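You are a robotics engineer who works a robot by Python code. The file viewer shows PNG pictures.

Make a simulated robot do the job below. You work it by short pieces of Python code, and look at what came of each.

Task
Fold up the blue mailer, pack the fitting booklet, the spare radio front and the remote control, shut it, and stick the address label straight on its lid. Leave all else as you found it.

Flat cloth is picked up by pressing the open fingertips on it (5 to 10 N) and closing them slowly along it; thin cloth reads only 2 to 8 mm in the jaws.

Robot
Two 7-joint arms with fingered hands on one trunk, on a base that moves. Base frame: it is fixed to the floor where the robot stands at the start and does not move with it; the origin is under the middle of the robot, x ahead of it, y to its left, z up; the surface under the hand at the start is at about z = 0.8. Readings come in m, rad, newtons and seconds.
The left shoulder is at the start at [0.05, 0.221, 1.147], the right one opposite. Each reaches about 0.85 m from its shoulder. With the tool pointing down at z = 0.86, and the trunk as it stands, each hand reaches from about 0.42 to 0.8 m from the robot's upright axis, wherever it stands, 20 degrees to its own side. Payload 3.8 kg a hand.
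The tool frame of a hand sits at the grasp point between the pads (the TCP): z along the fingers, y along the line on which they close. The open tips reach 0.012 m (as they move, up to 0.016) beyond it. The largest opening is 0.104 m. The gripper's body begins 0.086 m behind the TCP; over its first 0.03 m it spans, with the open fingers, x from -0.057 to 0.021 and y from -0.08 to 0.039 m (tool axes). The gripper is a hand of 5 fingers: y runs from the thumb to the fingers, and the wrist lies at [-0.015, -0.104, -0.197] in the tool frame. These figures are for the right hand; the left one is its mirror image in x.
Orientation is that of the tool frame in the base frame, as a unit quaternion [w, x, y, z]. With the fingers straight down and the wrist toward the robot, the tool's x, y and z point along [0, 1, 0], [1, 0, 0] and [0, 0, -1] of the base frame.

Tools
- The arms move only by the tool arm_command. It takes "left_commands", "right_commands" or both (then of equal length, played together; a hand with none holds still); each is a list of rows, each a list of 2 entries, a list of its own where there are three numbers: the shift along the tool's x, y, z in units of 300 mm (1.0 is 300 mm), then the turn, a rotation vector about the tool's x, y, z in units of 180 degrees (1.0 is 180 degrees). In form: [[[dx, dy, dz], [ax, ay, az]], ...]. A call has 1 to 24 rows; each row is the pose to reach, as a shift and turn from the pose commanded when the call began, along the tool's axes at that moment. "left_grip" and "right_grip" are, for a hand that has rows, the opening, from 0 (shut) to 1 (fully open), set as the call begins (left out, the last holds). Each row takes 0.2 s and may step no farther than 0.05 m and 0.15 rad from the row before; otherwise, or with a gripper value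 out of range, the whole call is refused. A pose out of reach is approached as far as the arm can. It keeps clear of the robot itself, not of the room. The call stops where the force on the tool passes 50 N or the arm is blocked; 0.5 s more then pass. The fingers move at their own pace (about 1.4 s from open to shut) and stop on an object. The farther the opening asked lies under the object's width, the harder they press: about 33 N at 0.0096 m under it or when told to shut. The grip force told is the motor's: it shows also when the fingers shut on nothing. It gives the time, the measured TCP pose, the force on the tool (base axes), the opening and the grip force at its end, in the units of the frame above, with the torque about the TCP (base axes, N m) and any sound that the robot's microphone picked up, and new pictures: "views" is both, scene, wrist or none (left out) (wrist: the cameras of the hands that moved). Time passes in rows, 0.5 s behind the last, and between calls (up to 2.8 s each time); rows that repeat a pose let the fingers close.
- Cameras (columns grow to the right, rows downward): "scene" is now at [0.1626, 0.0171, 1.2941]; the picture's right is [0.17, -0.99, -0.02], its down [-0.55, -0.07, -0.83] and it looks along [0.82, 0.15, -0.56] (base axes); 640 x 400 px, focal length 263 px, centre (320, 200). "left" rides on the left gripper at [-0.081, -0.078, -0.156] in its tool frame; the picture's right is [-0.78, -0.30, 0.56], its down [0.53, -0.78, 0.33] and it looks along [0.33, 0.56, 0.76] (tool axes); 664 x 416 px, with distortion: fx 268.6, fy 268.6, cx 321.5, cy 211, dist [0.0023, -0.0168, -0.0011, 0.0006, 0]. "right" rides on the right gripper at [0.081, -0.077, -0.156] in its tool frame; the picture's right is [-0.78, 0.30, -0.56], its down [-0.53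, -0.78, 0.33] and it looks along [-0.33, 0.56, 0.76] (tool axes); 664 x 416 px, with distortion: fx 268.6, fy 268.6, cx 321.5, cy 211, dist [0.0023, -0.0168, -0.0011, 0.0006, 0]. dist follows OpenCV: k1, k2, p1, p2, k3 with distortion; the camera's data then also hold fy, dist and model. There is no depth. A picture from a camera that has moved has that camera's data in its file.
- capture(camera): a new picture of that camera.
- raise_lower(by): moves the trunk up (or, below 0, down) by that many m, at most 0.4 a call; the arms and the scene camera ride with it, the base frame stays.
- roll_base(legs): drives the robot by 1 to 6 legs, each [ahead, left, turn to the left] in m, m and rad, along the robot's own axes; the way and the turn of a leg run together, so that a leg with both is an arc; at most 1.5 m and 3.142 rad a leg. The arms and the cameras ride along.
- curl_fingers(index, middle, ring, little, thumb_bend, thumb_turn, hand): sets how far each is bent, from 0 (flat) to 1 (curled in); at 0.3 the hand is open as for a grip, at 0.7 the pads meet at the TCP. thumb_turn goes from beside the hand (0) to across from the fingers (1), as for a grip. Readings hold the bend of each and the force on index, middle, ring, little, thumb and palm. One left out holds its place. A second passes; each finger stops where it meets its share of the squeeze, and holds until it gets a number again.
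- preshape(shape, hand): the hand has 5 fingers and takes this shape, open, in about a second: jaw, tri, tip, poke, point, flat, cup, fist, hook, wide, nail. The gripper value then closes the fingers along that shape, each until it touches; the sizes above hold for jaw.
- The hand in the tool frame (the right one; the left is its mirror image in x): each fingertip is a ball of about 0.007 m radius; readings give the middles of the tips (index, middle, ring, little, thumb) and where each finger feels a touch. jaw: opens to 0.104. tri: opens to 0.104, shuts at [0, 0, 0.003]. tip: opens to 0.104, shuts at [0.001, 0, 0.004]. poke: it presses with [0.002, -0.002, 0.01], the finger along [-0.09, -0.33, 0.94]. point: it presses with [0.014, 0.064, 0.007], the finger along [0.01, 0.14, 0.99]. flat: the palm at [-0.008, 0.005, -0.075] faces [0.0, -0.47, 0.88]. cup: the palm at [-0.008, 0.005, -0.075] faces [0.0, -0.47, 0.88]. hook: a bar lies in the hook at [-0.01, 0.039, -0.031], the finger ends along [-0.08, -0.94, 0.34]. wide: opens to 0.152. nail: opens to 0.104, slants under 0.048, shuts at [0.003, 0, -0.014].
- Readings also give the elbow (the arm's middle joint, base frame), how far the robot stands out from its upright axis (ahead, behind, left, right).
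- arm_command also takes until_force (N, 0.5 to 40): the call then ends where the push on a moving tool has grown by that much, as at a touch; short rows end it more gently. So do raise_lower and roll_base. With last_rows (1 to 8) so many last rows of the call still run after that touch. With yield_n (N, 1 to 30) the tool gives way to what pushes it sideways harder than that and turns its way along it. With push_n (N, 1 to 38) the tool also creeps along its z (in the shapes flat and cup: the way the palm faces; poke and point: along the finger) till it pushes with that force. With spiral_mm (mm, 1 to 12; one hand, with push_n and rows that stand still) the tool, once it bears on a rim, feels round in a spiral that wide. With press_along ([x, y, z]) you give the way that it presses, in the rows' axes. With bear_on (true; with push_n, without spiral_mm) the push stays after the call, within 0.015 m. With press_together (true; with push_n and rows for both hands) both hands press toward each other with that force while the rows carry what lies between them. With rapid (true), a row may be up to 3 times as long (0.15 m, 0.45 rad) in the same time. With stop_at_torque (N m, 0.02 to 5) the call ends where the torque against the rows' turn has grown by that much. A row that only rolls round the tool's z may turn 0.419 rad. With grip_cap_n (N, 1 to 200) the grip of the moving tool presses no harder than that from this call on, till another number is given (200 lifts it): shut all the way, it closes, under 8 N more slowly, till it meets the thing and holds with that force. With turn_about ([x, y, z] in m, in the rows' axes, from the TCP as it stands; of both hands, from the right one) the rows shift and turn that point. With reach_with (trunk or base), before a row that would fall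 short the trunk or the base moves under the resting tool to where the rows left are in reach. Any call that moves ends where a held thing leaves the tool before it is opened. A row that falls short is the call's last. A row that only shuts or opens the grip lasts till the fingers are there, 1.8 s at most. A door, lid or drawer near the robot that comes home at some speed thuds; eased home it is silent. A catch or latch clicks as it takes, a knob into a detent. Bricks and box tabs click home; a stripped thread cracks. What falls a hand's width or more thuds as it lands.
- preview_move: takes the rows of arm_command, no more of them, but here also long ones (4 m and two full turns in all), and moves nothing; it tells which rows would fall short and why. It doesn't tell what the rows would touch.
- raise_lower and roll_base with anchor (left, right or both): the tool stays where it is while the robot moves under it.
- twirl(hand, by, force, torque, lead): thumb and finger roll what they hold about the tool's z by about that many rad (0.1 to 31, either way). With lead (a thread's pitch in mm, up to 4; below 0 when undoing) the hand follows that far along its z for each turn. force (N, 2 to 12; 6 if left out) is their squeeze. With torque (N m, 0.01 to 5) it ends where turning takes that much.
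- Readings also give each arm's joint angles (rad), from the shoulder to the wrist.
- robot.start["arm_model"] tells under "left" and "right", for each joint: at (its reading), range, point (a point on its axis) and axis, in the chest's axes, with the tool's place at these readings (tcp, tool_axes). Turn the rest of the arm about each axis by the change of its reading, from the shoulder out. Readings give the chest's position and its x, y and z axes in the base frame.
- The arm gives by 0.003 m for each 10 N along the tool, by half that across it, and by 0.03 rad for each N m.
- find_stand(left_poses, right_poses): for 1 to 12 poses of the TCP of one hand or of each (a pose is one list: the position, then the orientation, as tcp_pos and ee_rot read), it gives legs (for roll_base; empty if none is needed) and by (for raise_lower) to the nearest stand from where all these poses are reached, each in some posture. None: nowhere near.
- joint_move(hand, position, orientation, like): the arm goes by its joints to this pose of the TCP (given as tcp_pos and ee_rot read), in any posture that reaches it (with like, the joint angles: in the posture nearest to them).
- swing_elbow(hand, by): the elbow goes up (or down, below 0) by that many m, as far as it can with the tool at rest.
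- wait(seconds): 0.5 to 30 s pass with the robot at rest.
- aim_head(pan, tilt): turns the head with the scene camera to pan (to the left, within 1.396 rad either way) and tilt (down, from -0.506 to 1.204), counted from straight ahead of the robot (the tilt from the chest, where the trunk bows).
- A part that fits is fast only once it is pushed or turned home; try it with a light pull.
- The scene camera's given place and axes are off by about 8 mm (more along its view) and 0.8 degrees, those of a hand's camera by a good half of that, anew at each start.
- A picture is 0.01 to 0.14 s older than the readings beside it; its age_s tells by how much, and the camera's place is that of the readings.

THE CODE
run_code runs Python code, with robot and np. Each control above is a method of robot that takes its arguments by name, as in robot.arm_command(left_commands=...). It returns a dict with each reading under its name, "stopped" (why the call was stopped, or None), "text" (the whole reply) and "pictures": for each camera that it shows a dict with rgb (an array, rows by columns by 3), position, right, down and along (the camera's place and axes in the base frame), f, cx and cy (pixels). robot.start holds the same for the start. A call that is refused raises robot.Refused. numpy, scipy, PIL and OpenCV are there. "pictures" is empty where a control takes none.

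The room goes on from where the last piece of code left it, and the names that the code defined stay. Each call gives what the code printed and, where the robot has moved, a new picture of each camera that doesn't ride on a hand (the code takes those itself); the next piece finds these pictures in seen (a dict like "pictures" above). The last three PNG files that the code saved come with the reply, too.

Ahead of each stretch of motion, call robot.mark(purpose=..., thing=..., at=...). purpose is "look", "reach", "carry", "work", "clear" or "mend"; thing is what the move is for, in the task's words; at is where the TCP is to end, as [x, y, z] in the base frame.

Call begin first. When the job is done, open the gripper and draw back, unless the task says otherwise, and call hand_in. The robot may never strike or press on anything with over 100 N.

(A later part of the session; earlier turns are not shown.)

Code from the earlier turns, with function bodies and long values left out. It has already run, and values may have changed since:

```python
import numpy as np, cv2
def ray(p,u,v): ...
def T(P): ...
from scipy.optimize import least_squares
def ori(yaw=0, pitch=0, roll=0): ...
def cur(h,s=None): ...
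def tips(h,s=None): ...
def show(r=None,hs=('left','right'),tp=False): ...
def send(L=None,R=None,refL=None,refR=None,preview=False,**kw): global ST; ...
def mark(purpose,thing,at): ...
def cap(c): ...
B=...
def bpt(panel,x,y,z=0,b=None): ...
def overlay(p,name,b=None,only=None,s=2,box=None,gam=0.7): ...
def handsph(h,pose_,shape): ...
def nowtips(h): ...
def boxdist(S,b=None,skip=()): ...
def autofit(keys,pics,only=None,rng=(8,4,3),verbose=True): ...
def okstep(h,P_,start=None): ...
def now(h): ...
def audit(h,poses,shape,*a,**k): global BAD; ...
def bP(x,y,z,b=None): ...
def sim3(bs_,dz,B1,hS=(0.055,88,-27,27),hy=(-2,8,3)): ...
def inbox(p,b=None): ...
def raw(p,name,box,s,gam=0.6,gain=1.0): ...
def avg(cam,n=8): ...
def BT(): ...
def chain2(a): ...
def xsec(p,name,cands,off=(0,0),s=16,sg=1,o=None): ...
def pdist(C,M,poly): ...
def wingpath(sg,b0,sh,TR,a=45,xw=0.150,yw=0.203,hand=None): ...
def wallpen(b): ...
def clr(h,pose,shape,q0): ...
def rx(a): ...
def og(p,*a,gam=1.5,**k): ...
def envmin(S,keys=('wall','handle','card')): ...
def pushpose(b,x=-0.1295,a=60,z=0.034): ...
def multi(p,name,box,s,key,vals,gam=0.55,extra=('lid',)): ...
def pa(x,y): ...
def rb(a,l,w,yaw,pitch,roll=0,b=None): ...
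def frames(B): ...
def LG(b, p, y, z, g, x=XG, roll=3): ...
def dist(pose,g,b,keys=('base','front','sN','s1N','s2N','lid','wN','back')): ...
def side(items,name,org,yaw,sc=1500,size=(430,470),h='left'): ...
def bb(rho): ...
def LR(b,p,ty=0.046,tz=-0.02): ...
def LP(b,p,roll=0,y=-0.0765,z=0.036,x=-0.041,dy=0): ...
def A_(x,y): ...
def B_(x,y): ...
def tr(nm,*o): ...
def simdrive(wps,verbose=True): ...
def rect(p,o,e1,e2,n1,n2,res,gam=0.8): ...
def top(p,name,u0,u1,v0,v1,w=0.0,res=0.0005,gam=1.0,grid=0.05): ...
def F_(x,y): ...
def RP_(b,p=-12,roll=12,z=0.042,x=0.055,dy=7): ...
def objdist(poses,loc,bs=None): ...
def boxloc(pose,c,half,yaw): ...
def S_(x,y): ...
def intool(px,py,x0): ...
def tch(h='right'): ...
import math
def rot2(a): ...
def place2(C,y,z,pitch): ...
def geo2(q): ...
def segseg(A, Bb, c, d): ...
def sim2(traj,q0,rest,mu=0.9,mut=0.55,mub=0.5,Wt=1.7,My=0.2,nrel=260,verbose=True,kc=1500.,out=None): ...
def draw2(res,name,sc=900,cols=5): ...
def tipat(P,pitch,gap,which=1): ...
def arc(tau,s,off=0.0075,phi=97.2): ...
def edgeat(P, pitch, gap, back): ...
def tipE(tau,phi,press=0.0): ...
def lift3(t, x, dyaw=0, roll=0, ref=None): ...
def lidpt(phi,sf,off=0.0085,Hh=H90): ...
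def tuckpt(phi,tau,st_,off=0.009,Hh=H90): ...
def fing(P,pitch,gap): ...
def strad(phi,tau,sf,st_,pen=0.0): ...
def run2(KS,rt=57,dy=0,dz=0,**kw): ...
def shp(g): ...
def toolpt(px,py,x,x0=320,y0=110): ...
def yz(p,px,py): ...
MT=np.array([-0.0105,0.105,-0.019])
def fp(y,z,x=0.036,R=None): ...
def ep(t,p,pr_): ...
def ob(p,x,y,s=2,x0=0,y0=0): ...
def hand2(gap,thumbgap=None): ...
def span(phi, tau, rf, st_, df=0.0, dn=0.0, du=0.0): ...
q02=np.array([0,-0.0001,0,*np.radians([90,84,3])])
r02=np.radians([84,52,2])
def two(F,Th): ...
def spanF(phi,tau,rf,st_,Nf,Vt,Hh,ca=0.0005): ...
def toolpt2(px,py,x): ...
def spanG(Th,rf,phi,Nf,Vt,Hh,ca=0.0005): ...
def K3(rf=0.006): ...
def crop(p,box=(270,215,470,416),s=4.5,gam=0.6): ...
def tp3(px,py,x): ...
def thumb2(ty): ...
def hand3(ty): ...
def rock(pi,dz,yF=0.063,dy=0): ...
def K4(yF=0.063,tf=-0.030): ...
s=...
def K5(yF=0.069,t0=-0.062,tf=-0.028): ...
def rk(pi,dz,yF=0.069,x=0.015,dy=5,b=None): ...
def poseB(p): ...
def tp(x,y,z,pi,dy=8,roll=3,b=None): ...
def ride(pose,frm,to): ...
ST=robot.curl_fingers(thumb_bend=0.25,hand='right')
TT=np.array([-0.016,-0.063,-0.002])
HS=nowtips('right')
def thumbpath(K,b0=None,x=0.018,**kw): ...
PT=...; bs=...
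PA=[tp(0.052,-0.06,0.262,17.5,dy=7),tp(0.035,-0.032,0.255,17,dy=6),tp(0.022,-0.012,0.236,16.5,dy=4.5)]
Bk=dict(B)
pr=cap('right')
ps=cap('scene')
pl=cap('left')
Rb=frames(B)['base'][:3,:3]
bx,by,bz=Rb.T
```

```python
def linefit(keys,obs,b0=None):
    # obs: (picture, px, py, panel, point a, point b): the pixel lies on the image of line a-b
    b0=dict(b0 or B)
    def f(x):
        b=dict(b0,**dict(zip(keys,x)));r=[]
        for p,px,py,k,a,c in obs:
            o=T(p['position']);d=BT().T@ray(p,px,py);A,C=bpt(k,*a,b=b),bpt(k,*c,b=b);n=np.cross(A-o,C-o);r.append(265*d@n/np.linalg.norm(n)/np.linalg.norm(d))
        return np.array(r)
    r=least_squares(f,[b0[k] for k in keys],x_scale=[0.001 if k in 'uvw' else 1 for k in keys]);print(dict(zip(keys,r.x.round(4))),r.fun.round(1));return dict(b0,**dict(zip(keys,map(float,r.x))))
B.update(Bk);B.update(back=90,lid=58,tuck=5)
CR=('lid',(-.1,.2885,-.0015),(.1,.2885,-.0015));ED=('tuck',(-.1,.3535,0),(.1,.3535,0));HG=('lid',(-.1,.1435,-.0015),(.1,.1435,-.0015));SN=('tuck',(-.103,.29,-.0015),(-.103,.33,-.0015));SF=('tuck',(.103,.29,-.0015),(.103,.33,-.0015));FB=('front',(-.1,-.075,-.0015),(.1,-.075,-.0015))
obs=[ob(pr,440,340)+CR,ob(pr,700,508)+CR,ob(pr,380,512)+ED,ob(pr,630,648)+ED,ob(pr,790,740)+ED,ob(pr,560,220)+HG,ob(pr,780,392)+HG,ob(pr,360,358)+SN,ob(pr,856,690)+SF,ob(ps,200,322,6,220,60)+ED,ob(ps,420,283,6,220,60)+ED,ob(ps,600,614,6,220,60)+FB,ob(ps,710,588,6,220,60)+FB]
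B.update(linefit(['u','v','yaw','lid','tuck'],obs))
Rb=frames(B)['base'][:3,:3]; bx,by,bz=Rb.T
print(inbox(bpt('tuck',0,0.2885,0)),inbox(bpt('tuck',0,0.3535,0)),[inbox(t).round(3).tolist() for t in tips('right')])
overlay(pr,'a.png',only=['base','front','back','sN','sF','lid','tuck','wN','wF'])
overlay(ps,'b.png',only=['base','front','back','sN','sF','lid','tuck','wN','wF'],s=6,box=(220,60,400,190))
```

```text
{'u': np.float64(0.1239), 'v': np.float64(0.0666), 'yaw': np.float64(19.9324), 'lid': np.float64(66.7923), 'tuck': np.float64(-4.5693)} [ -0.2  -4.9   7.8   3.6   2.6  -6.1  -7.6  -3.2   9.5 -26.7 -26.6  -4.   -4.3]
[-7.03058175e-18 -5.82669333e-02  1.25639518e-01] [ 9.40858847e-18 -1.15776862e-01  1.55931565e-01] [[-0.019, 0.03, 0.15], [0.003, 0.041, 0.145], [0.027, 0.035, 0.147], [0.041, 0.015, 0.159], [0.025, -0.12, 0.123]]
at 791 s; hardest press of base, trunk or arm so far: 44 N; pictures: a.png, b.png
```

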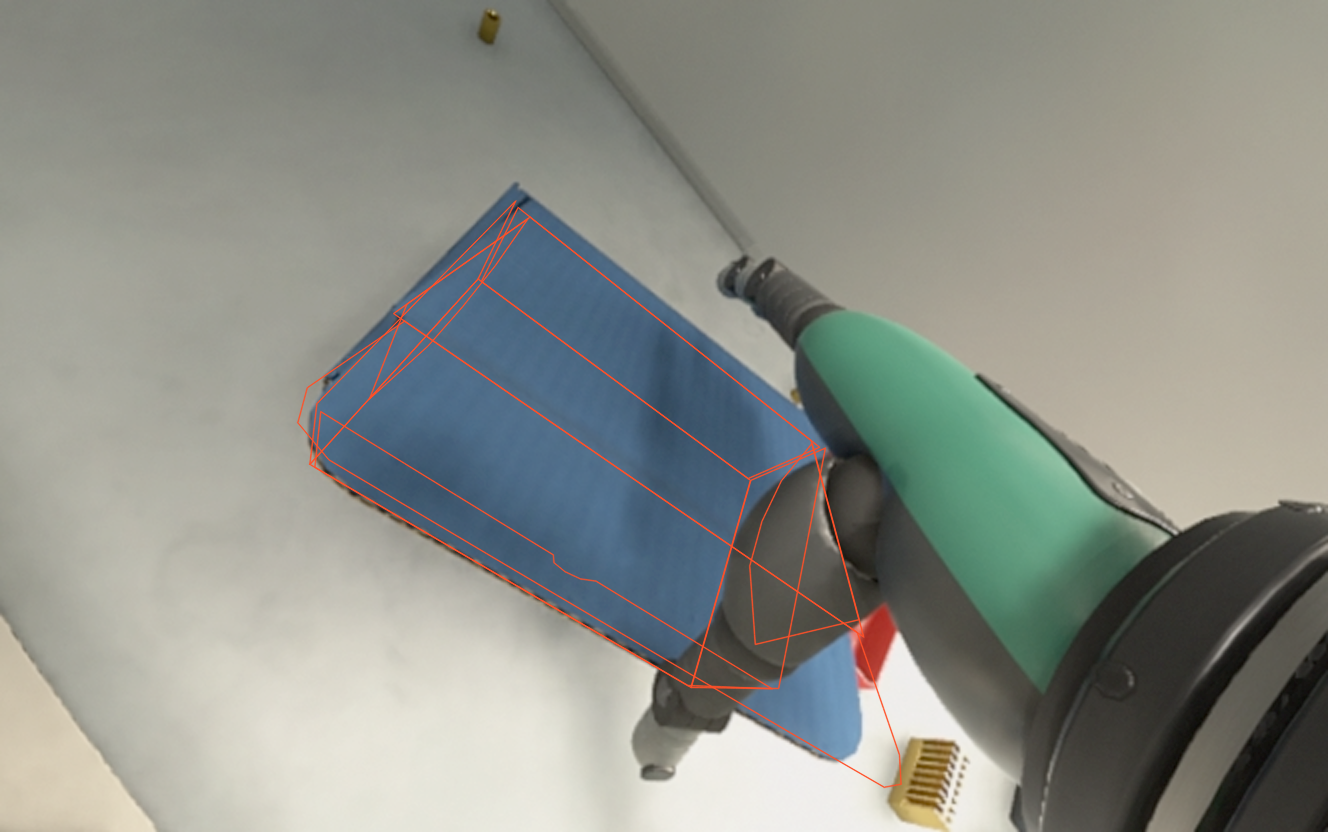

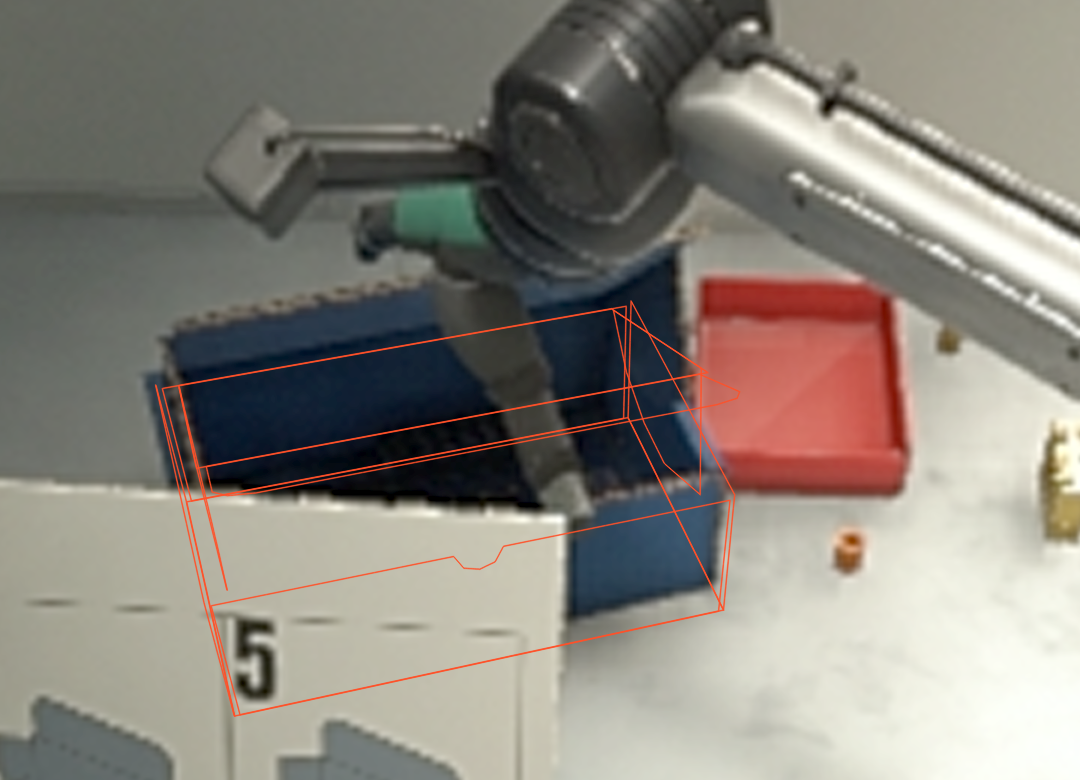

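```python
ST=robot.wait(seconds=0.5);show(hs=('right',))
pr=avg('right',2);ps=avg('scene',2);pl=avg('left',2)
B.update(Bk);B.update(back=86,lid=50,tuck=5)
overlay(pr,'a.png',only=['base','front','back','sN','sF','lid','tuck','wN','wF'])
overlay(ps,'b.png',only=['base','front','back','sN','sF','lid','tuck','wN','wF'],s=6,box=(220,60,400,190))
```

```text
t 791.9 stopped: None []
  right [0.1445 0.0054 0.1248] [114.4   1.    3. ] F [0.1 0.2 0.8] gap 0.1463 ff [0.0, 0.0, 0.0, 0.1, 0.1, 0.0] elb [ 0.47 -0.29  0.29] [('right_mean force', [-0.01, 0.13, 0.01])]
at 792 s; hardest press of base, trunk or arm so far: 44 N; pictures: scene, a.png, b.png
```

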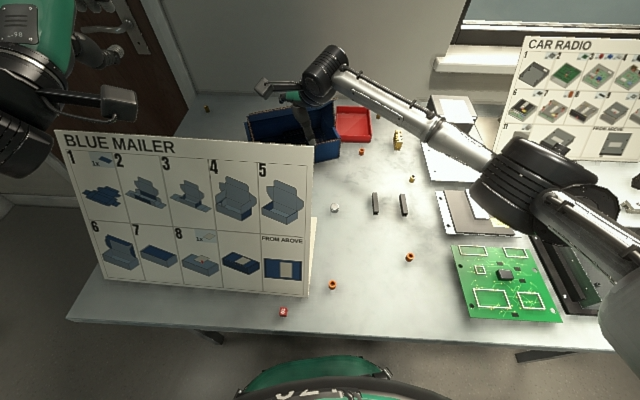

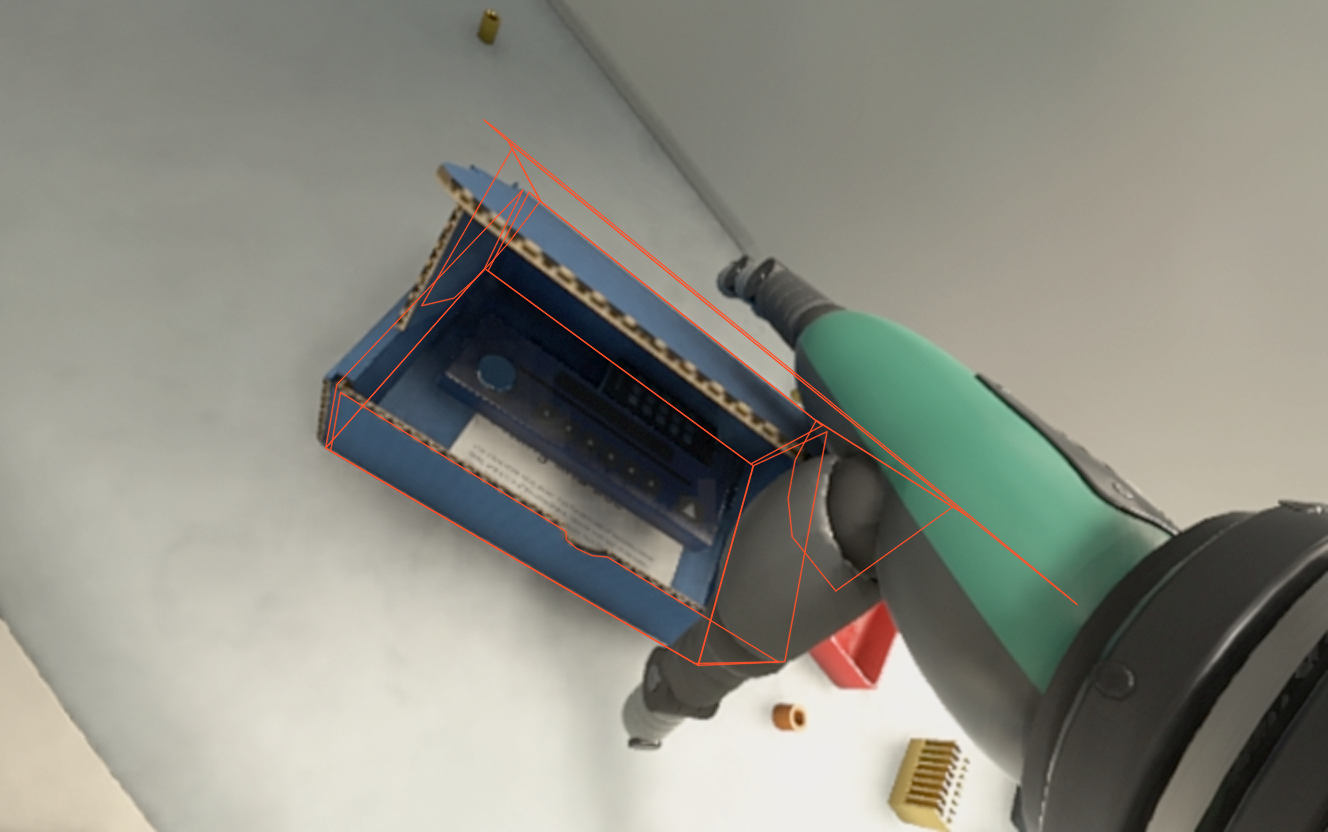

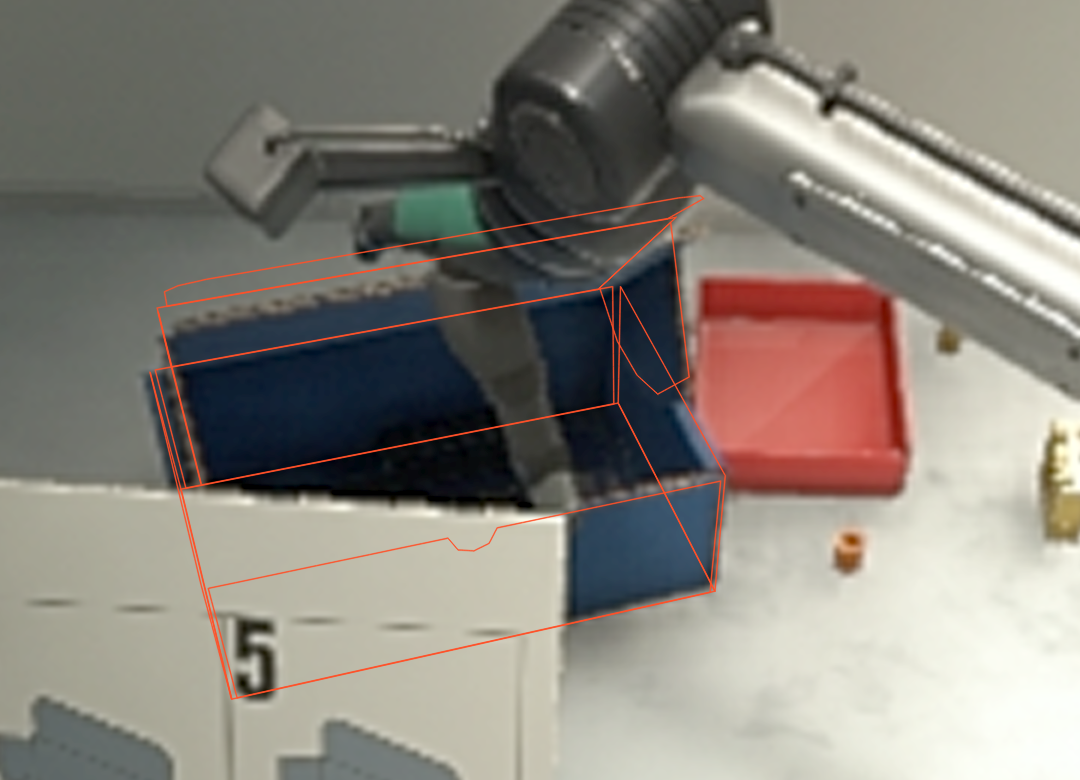

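```python
obs=[ob(pr,520,245)+ED,ob(pr,770,436)+ED,ob(ps,200,322,6,220,60)+ED,ob(ps,420,283,6,220,60)+ED,ob(ps,600,614,6,220,60)+FB,ob(ps,710,588,6,220,60)+FB,ob(pr,340,455)+FB,ob(pr,660,640)+FB,ob(pr,321,410)+('sN',(-.12,-.075,-.0015),(-.18,-.075,-.0015))]
B.update(back=88);B.update(linefit(['u','v','yaw','lid'],obs))
autofit(['u','v','yaw','lid'],[pr,ps],only=['front','tuck','sN','sF'],rng=(4,3))
Rb=frames(B)['base'][:3,:3]; bx,by,bz=Rb.T
print(inbox(bpt('tuck',0,0.2885,0)),inbox(bpt('tuck',0,0.3535,0)),[inbox(t).round(3).tolist() for t in tips('right')],nowtips('right')[4],ST['right_bend'])
overlay(pr,'a.png',only=['base','front','back','sN','sF','lid','tuck','wN','wF'])
print({k:v for k,v in boxdist(handsph('right',cur('right'),nowtips('right')),B,()).items() if v[0]<0.025})
```

```text
{'u': np.float64(0.1144), 'v': np.float64(0.0785), 'yaw': np.float64(20.7826), 'lid': np.float64(51.9729)} [-0.2  0.3 -0.3 -0.3 -0.1 -0.2  0.1 -0.1 -0. ]
{'u': 0.117, 'v': 0.0775, 'yaw': 20.8, 'lid': 51.1} n [90, 65] med 0.81
[ 5.77749056e-18 -3.22426358e-02  1.63355849e-01] [ 1.91676880e-17 -8.49091918e-02  2.01450913e-01] [[-0.016, 0.018, 0.15], [0.005, 0.028, 0.145], [0.029, 0.022, 0.147], [0.043, 0.002, 0.159], [0.023, -0.137, 0.123]] [-0.0188 -0.061  -0.002 ] [0.0, 0.0, 0.0, 0.0, 0.26, 1.0]
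{'lid': (0.011, 'f3tip'), 'tuck': (0.004, 'palm')}
at 792 s; hardest press of base, trunk or arm so far: 44 N; pictures: a.png
```

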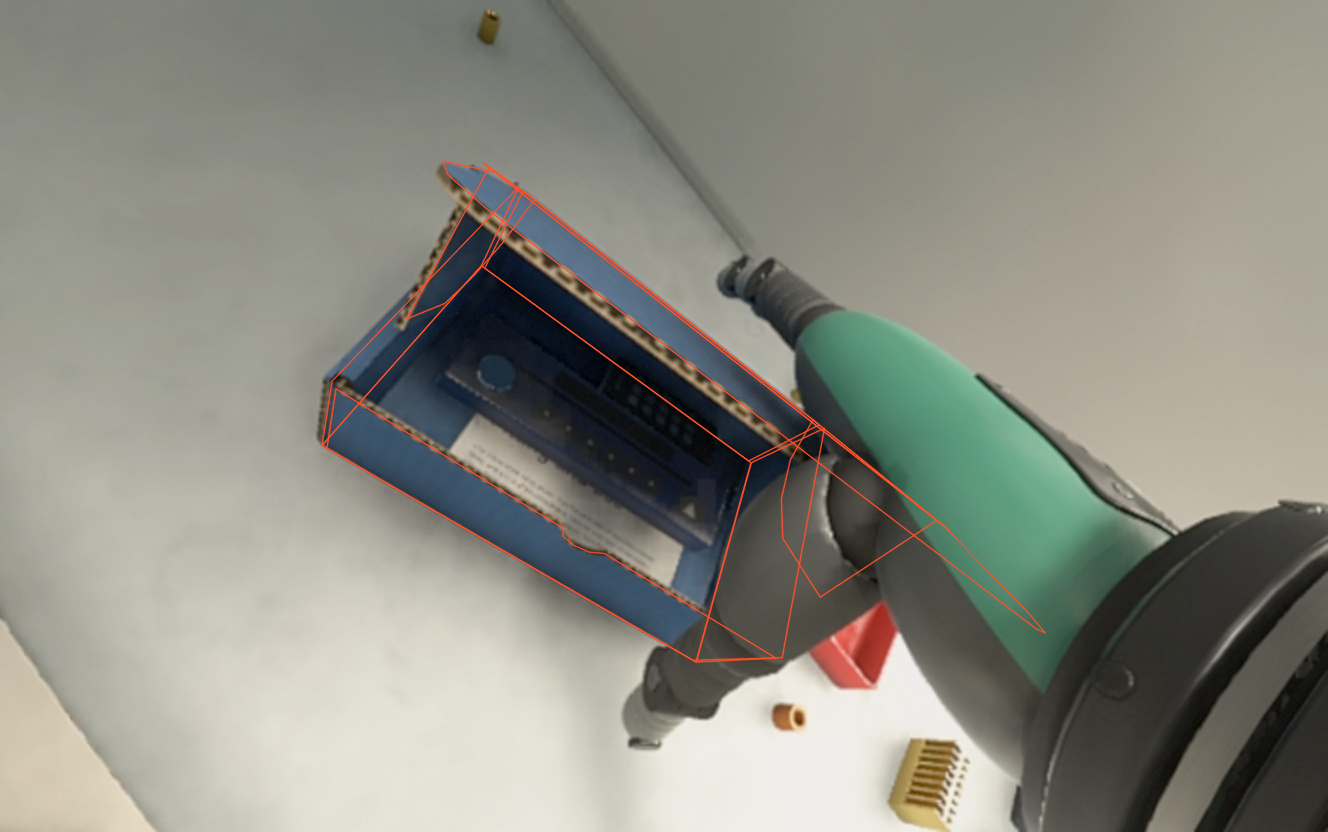

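```python
HS=nowtips('right');TT=np.array([-0.018,-0.0612,-0.002]);DYS,RO=6,8
def tp(x,y,z,pi,dy=DYS,roll=RO,b=None):
    b=b or B;R=ori(b['yaw']+90+dy,pi,roll);return (bP(x,y,z,b)-R@TT,R)
def rk(pi,dz,yF=0.068,x=0.0,b=None):
    b=b or B;R=ori(b['yaw']+90+DYS,pi,RO);return (bP(x,yF,0.0775-dz,b)-R@MT,R)
print(inbox(rk(-6,0)[0]+rk(-6,0)[1]@TT),[inbox(rk(-6,0)[0]+rk(-6,0)[1]@t).round(4).tolist() for t in HS])
PA=[tp(0.023,-0.137,0.145,2,4,4),tp(0.023,-0.135,0.18,4,5,5),tp(0.023,-0.125,0.212,6,5,6),tp(0.023,-0.10,0.228,7,6,7),tp(0.023,-0.07,0.22,7)]
PT=[];bs=[]
for phi,pi in ((45,7),(39,6),(32,4),(25,1.5),(18,-1),(11,-4),(5,-6)):
    P=tuckpt(phi,5,0.028);PT.append(tp(0.023,P[0],P[1]-0.0015,pi));bs.append(dict(B,back=90,lid=90-phi))
PP=[rk(-6.3,0.002),rk(-6.3,0.008)]
allp=PA+PT+PP;print(okstep('right',allp),[inbox(p[0]+p[1]@TT).round(3).tolist() for p in PT+PP])
S,q2=audit('right',allp,HS,bs=[dict(B,lid=48)]*5+bs+[dict(B,back=90,lid=89,tuck=2)]*2,other=now('left'));assert not BAD
send(R=allp,preview=True)
```

```text
[ 0.024914   -0.09736821  0.07691743] [[-0.0203, 0.0579, 0.0872], [0.0004, 0.0686, 0.0793], [0.0245, 0.0641, 0.0797], [0.0403, 0.0464, 0.0935], [0.0257, -0.0971, 0.0768]]
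True [[0.023, -0.043, 0.196], [0.023, -0.056, 0.183], [0.023, -0.069, 0.166], [0.023, -0.08, 0.148], [0.023, -0.088, 0.128], [0.023, -0.094, 0.108], [0.023, -0.097, 0.09], [0.025, -0.097, 0.076], [0.025, -0.097, 0.07]]
right err 0.000 {'front': (0.011, 'thumbtip', 13), 'back': (-0.002, 'f1tip', 13), 'lid': (-0.006, 'f1tip', 13), 'tuck': (-0.009, 'thumbtip', 13)} min|j6| 0.93 limit j2 0.40 q [ 1.25  0.   -1.02  0.55  0.95 -0.94  0.19]
every row is in reach
right fingertips at the last pose, as now bent (base frame): [[0.825, 0.066, 0.883], [0.848, 0.074, 0.874], [0.869, 0.065, 0.875], [0.883, 0.044, 0.889], [0.842, -0.094, 0.873]]
at 792 s; hardest press of base, trunk or arm so far: 44 N; pictures: scene
```

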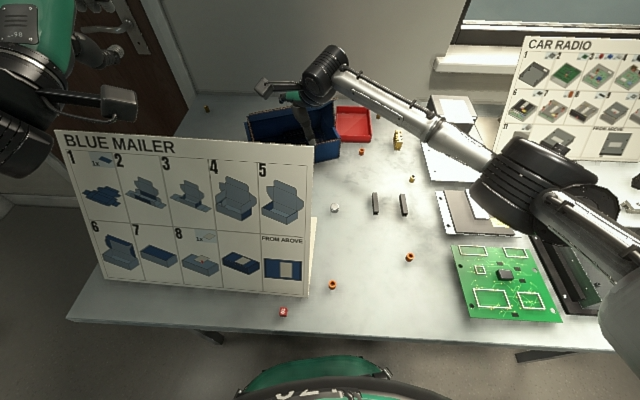

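```python
mark('work','blue mailer lid',PP[-1][0])
r=send(R=allp,grip_cap_n=20);cmd=allp[-1];show(hs=('right',))
def rep():
    pT,RT=cur('right');print('  tips',[inbox(t).round(4).tolist() for t in tips('right')[[1,2,4]]],'thumb tool',nowtips('right')[4],'touch',[inbox(pT+RT@np.array(t)).round(4).tolist() for t in ST['right_touch'] if t] if ST.get('right_touch') else None,'Fbox',(Rb.T@(np.array(ST['right_ft_force'])@BT())).round(1))
rep()
ff=ST['right_finger forces']
if not r['stopped'] and 3<sum(ff[:3])<16 and ff[4]<12:
    DR=[(cmd[0]-d*by,cmd[1]) for d in (0.005,0.014,0.025,0.035,0.042,0.045)]
    r=send(R=DR,refR=cmd);cmd=DR[-1];show(hs=('right',))
    Bk=dict(B);B.update(u=B['u']-0.045*by[0],v=B['v']-0.045*by[1]);rep()
B.update(back=91,lid=88,tuck=10)
pr=cap('right')
overlay(pr,'a.png',only=['base','front','back','sN','sF','lid','tuck'])
```

```text
t 795.1 stopped: None []
  right [0.1298 0.042  0.0717] [116.7  -6.1   7.7] F [ 0.1 -0.   7.9] gap 0.1485 ff [0.0, 1.1, 0.2, 0.0, 6.3, 0.0] elb [ 0.38 -0.29  0.32] [('right_touch', [None, [-0.0109, 0.1062, -0.0156], None, None, [-0.0255, -0.0609, 0.0014]])]
  tips [[-0.0002, 0.0727, 0.0782], [0.0243, 0.0654, 0.0787], [0.0307, -0.0956, 0.0773]] thumb tool [-0.0239 -0.0616 -0.0038] touch [[-0.0004, 0.0701, 0.0728], [0.0315, -0.0954, 0.0719]] Fbox [ 0.1 -0.1  7.9]
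at 795 s; hardest press of base, trunk or arm so far: 44 N; pictures: scene, a.png
```

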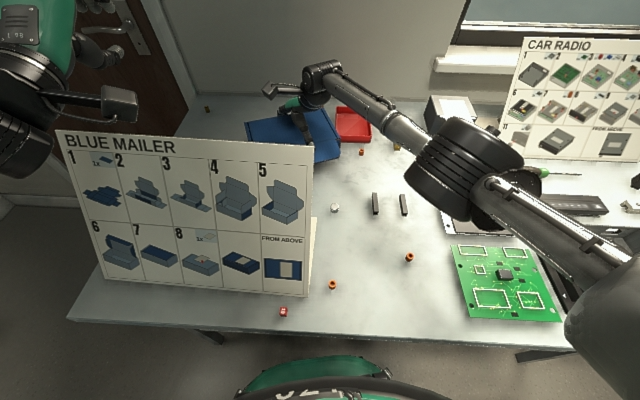

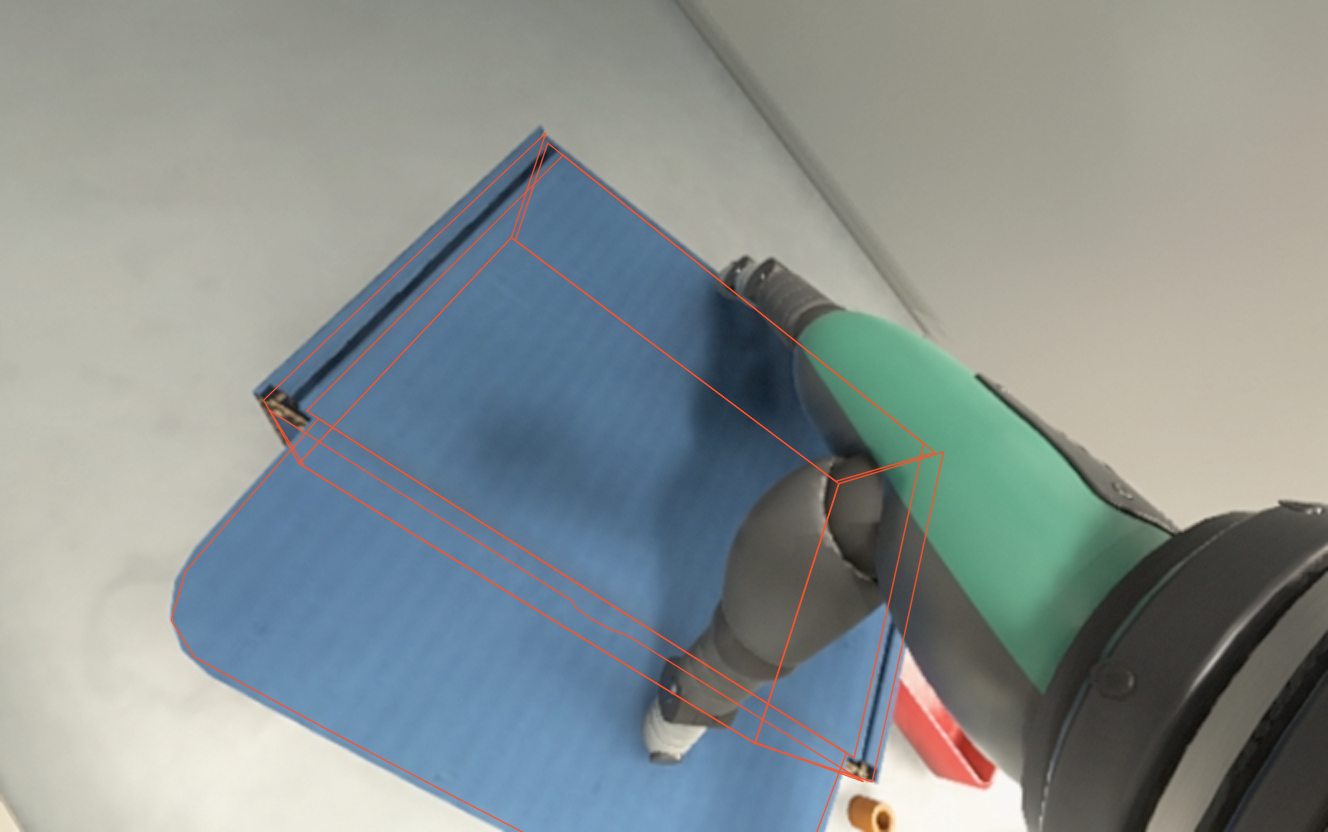

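```python
obs=[ob(pr,260,697)+ED,ob(pr,470,812)+ED,ob(pr,235,502)+SN,ob(pr,828,800)+SF,ob(pr,590,176)+HG,ob(pr,700,262)+HG,ob(pr,300,345)+('sN',(-.188,-.07,-.0015),(-.188,.07,-.0015)),ob(pr,480,182)+('sN',(-.188,-.07,-.0015),(-.188,.07,-.0015)),ob(pr,272,422)+('sN',(-.12,-.0765,-.0015),(-.18,-.0765,-.0015))]
b_=linefit(['u','v','yaw','lid','tuck'],obs);b_=linefit(['u','v','yaw','tuck'],obs,dict(B,lid=87.5))
raw(pr,'a.png',(100,150,220,260),8)
```

```text
{'u': np.float64(0.1157), 'v': np.float64(0.0773), 'yaw': np.float64(20.5928), 'lid': np.float64(88.7641), 'tuck': np.float64(3.4794)} [-0.2  0.5 -0.8 -0.4  1.4  0.5 -1.2 -0.5  1.5]
{'u': np.float64(0.116), 'v': np.float64(0.0767), 'yaw': np.float64(20.4223), 'tuck': np.float64(9.3006)} [ 0.3  0.8 -1.4  1.   1.1  0.1 -1.1 -0.7  1.9]
at 795 s; hardest press of base, trunk or arm so far: 44 N; pictures: a.png
```

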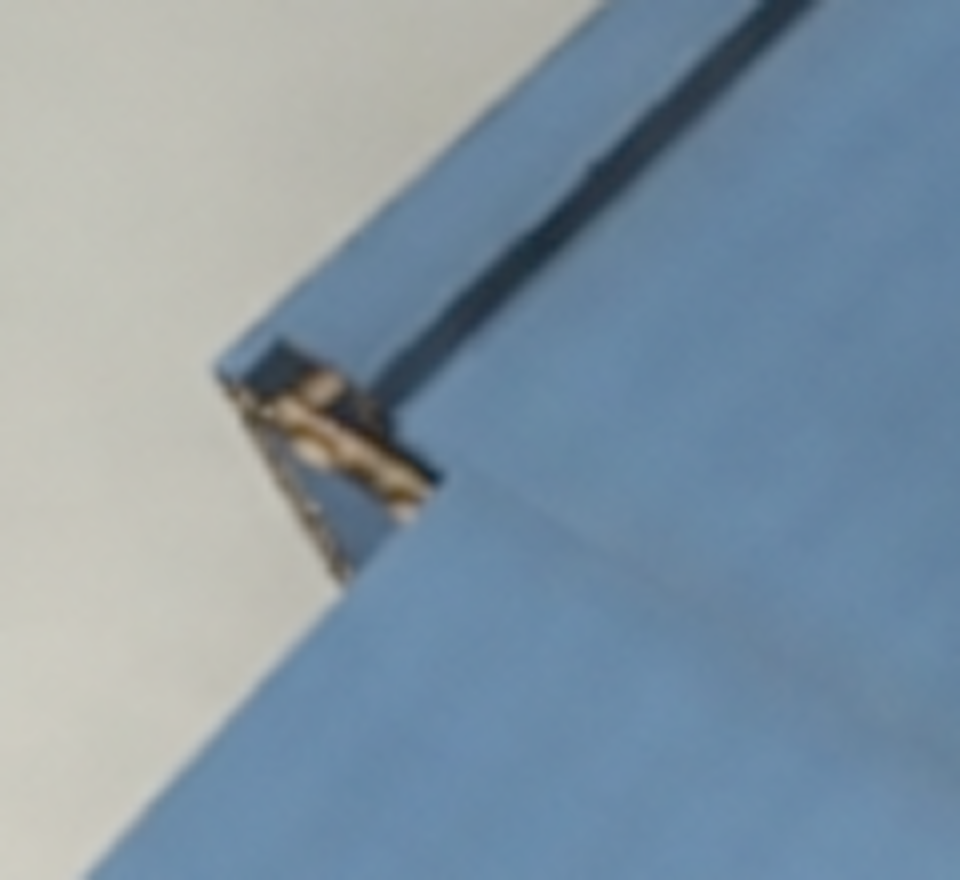

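```python
B.update(u=0.1162,v=0.0773,yaw=20.6);Rb=frames(B)['base'][:3,:3]; bx,by,bz=Rb.T
Bk=dict(B);bdr=lambda d:dict(Bk,u=Bk['u']-d*by[0],v=Bk['v']-d*by[1])
print(inbox(cmd[0]+cmd[1]@MT))
DR=[rk(-6.6,0.011),rk(-6.6,0.0135)]+[rk(-6.6,0.0135,b=bdr(d)) for d in (0.005,0.014,0.025,0.035,0.042,0.045)]
r=send(R=DR,refR=cmd);cmd=DR[-1];show(hs=('right',))
B.update(bdr(0.045));rep()
pr=cap('right')
B.update(back=91,lid=88,tuck=8)
overlay(pr,'a.png',only=['base','front','back','sN','sF','lid','tuck'])
```

```text
[0.00056763 0.06792193 0.0695    ]
t 797.2 stopped: None []
  right [0.1416 0.0027 0.069 ] [117.   -5.2   7.6] F [-1.8  4.5 10.6] gap 0.1432 ff [0.0, 4.9, 2.4, 0.0, 3.1, 0.1] elb [ 0.45 -0.3   0.28] [('right_touch', [None, [-0.0138, 0.1089, -0.0173], [-0.034, 0.0981, -0.0187], None, [-0.027, -0.0553, 0.0021]])]
  tips [[-0.0008, 0.077, 0.0773], [0.0203, 0.0687, 0.0778], [0.0315, -0.0855, 0.0721]] thumb tool [-0.0271 -0.0557 -0.0032] touch [[-0.0002, 0.0772, 0.0729], [0.0212, 0.0689, 0.0726], [0.0308, -0.0856, 0.0668]] Fbox [-0.1  4.9 10.6]
at 797 s; hardest press of base, trunk or arm so far: 44 N; pictures: scene, a.png
```

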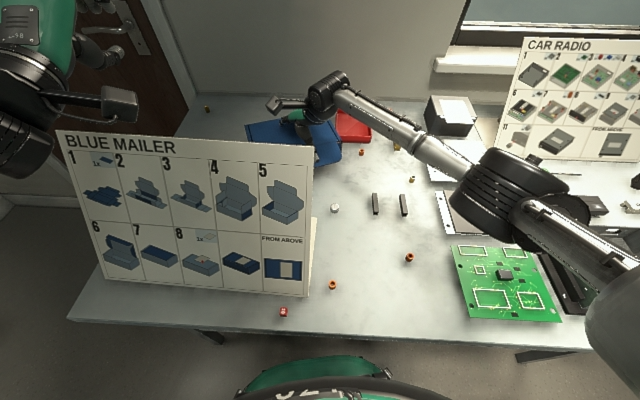

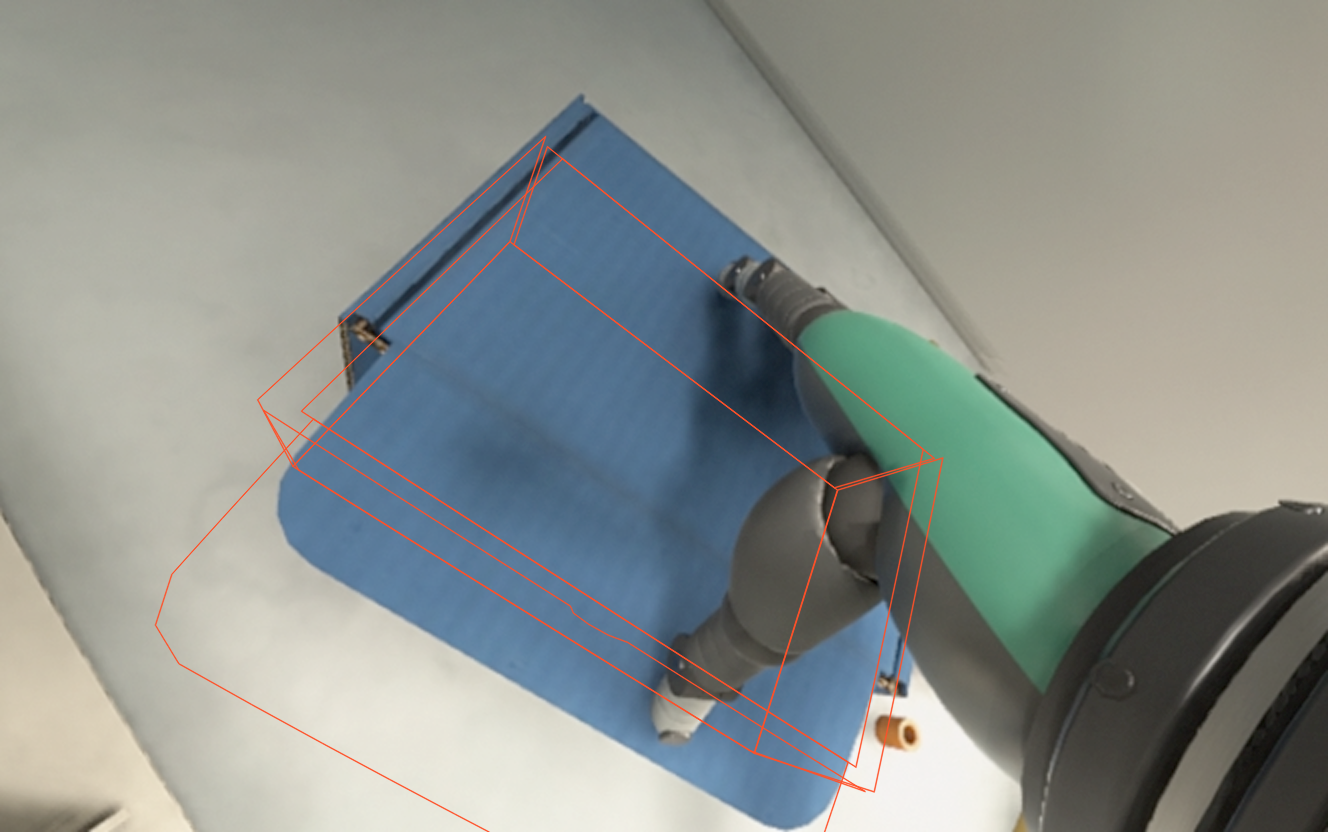

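```python
SIM4SRC=s
def state(phi,tau,back=90.5): return np.array([0,-0.0001,0,*np.radians([back,180-back-phi,tau])])
def run(tr,q_,r_,**kw):
    kw=dict(dict(mu=0.46,mut=0.46,mub=0.46,Wt=2.0),**kw);return sim3(tr,q_,r_,**kw)
print('A: straight through')
res,rs=run(K5(),q02,r02,ty=-0.062,cap_=8);print(np.degrees(rs))
print('B: from released state')
for p0,seq in ((-14,[(-14,0.004,-0.062),(-14,0.008,-0.056),(-14,0.009,-0.050),(-15,0.009,-0.044),(-17,0.009,-0.038),(-20,0.009,-0.034),(-23,0.009,-0.032)]),):
    res,rs=run([rock(p,dz,0.069)+(ty,) for p,dz,ty in seq],state(19,58),np.radians([84,64,51]),ty=-0.066,cap_=12)
draw2(res,'a.png',cols=7)
```

```text
A: straight through
0 hand -38 85 p-12 g-62 | Y 0.0 rho 0.0 back 92 phi 7 tau 3 tip -136 91 ['td-tuck28 0.7/0.3']
1 hand -38 61 p-5 g-62 | Y 0.1 rho 0.2 back 92 phi 0 tau 16 tip -135 54 ['fd-lid141 3.4/1.5', 'td-tuck26 5.9/-1.6', 'wall 6.1/0.0']
2 hand -37 48 p-1 g-62 | Y 0.3 rho 0.4 back 92 phi 0 tau 40 tip -123 31 ['fd-lid141 5.7/0.4', 'td-tuck27 11.6/-5.3', 'wall 16.1/-1.5']
3 hand -35 37 p3 g-62 | Y 0.6 rho -0.1 back 93 phi 1 tau 62 tip -106 16 ['fd-lid141 10.6/-0.1', 'td-tuck36 10.2/-4.7', 'wall 21.4/-0.0']
4 hand -33 28 p7 g-62 | Y 0.7 rho -0.3 back 94 phi 2 tau 74 tip -94 12 ['fd-lid141 12.3/0.3', 'tm-tuck25 0.2/-0.1', 'td-tuck46 8.8/-4.0', 'wall 25.8/-0.4']
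5 hand -32 25 p9 g-62 | Y 0.8 rho -0.3 back 94 phi 2 tau 78 tip -90 10 ['fd-lid141 12.2/0.1', 'tm-tuck29 1.9/-0.9', 'td-tuck50 7.2/-3.3', 'wall 27.7/-1.4']
6 hand -34 35 p5 g-62 | Y 1.1 rho -0.7 back 94 phi 3 tau 72 tip -97 14 ['fd-lid141 13.4/-0.4', 'td-tuck43 6.2/2.8', 'wall 20.3/7.2']
7 hand -36 43 p1 g-62 | Y 0.8 rho -0.6 back 93 phi 4 tau 65 tip -103 21 ['fd-lid141 12.2/-0.4', 'td-tuck37 4.7/2.1', 'wall 9.4/4.3']
8 hand -37 52 p-3 g-62 | Y 0.4 rho -0.5 back 92 phi 5 tau 60 tip -109 29 ['fd-lid141 11.1/1.5', 'td-tuck32 1.3/0.6']
9 hand -37 52 p-3 g-55 | Y 0.6 rho -0.5 back 92 phi 5 tau 64 tip -104 24 ['fd-lid140 12.0/-3.2', 'td-tuck29 7.3/3.4', 'wall 4.2/1.3']
10 hand -38 61 p-8 g-47 | Y 0.6 rho -0.6 back 92 phi 5 tau 64 tip -105 25 ['fd-lid140 12.3/-3.3', 'td-tuck14 7.3/3.4', 'wall 3.0/1.3']
11 hand -38 71 p-13 g-42 | Y 0.5 rho -0.6 back 91 phi 6 tau 57 tip -110 32 ['fd-lid139 11.6/-4.3', 'td-lid0 1.5/0.7', 'td-tuck4 6.0/2.7']
12 hand -37 82 p-18 g-30 | Y 0.3 rho -0.5 back 92 phi 7 tau 53 tip -115 38 ['fd-lid141 10.7/2.0', 'td-lid3 0.6/0.3']
13 hand -36 91 p-23 g-28 | Y 0.2 rho -0.5 back 91 phi 11 tau 53 tip -117 53 ['fd-lid141 11.4/2.8', 'td-lid6 0.2/0.1']
14 hand -36 91 p-23 g-28 | Y 0.2 rho -0.5 back 91 phi 11 tau 53 tip -117 53 ['fd-lid141 11.4/2.8', 'td-lid6 0.2/0.1']
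15 hand -38 80 p-17 g-28 | Y 0.2 rho -0.4 back 92 phi 5 tau 53 tip -115 34 ['fd-lid141 10.2/2.6', 'td-lid6 1.1/-0.5']
16 hand -38 66 p-10 g-28 | Y 0.3 rho 0.4 back 92 phi 1 tau 41 tip -122 31 ['fd-lid142 2.9/1.3', 'td-lid7 15.5/0.4', 'wall 12.2/-5.6']
[84.         55.91198668 46.08521256]
B: from released state
0 hand -38 81 p-14 g-62 | Y 0.6 rho -0.1 back 92 phi 17 tau 57 tip -115 71 ['fd-lid139 4.6/0.3', 'td-tuck33 0.6/0.3']
1 hand -38 77 p-14 g-56 | Y 0.7 rho -0.3 back 92 phi 14 tau 57 tip -115 58 ['fd-lid140 7.9/1.2', 'td-tuck24 1.1/0.5']
2 hand -38 76 p-14 g-50 | Y 0.7 rho -0.4 back 92 phi 11 tau 57 tip -114 48 ['fd-lid140 8.8/0.6', 'td-tuck15 1.8/0.8']
3 hand -38 78 p-15 g-44 | Y 0.7 rho -0.4 back 92 phi 8 tau 57 tip -113 41 ['fd-lid140 8.8/-0.2', 'td-tuck5 2.3/1.1']
4 hand -38 82 p-17 g-38 | Y 1.0 rho -0.4 back 90 phi 8 tau 57 tip -110 39 ['fd-lid138 9.1/0.8', 'td-lid0 1.6/0.7']
5 hand -37 87 p-20 g-34 | Y 0.9 rho -0.4 back 90 phi 8 tau 57 tip -111 40 ['fd-lid138 9.6/2.0']
6 hand -36 93 p-23 g-32 | Y 0.9 rho -0.4 back 90 phi 8 tau 57 tip -111 40 ['fd-lid138 9.9/2.0']
at 797 s; hardest press of base, trunk or arm so far: 44 N; pictures: a.png
```

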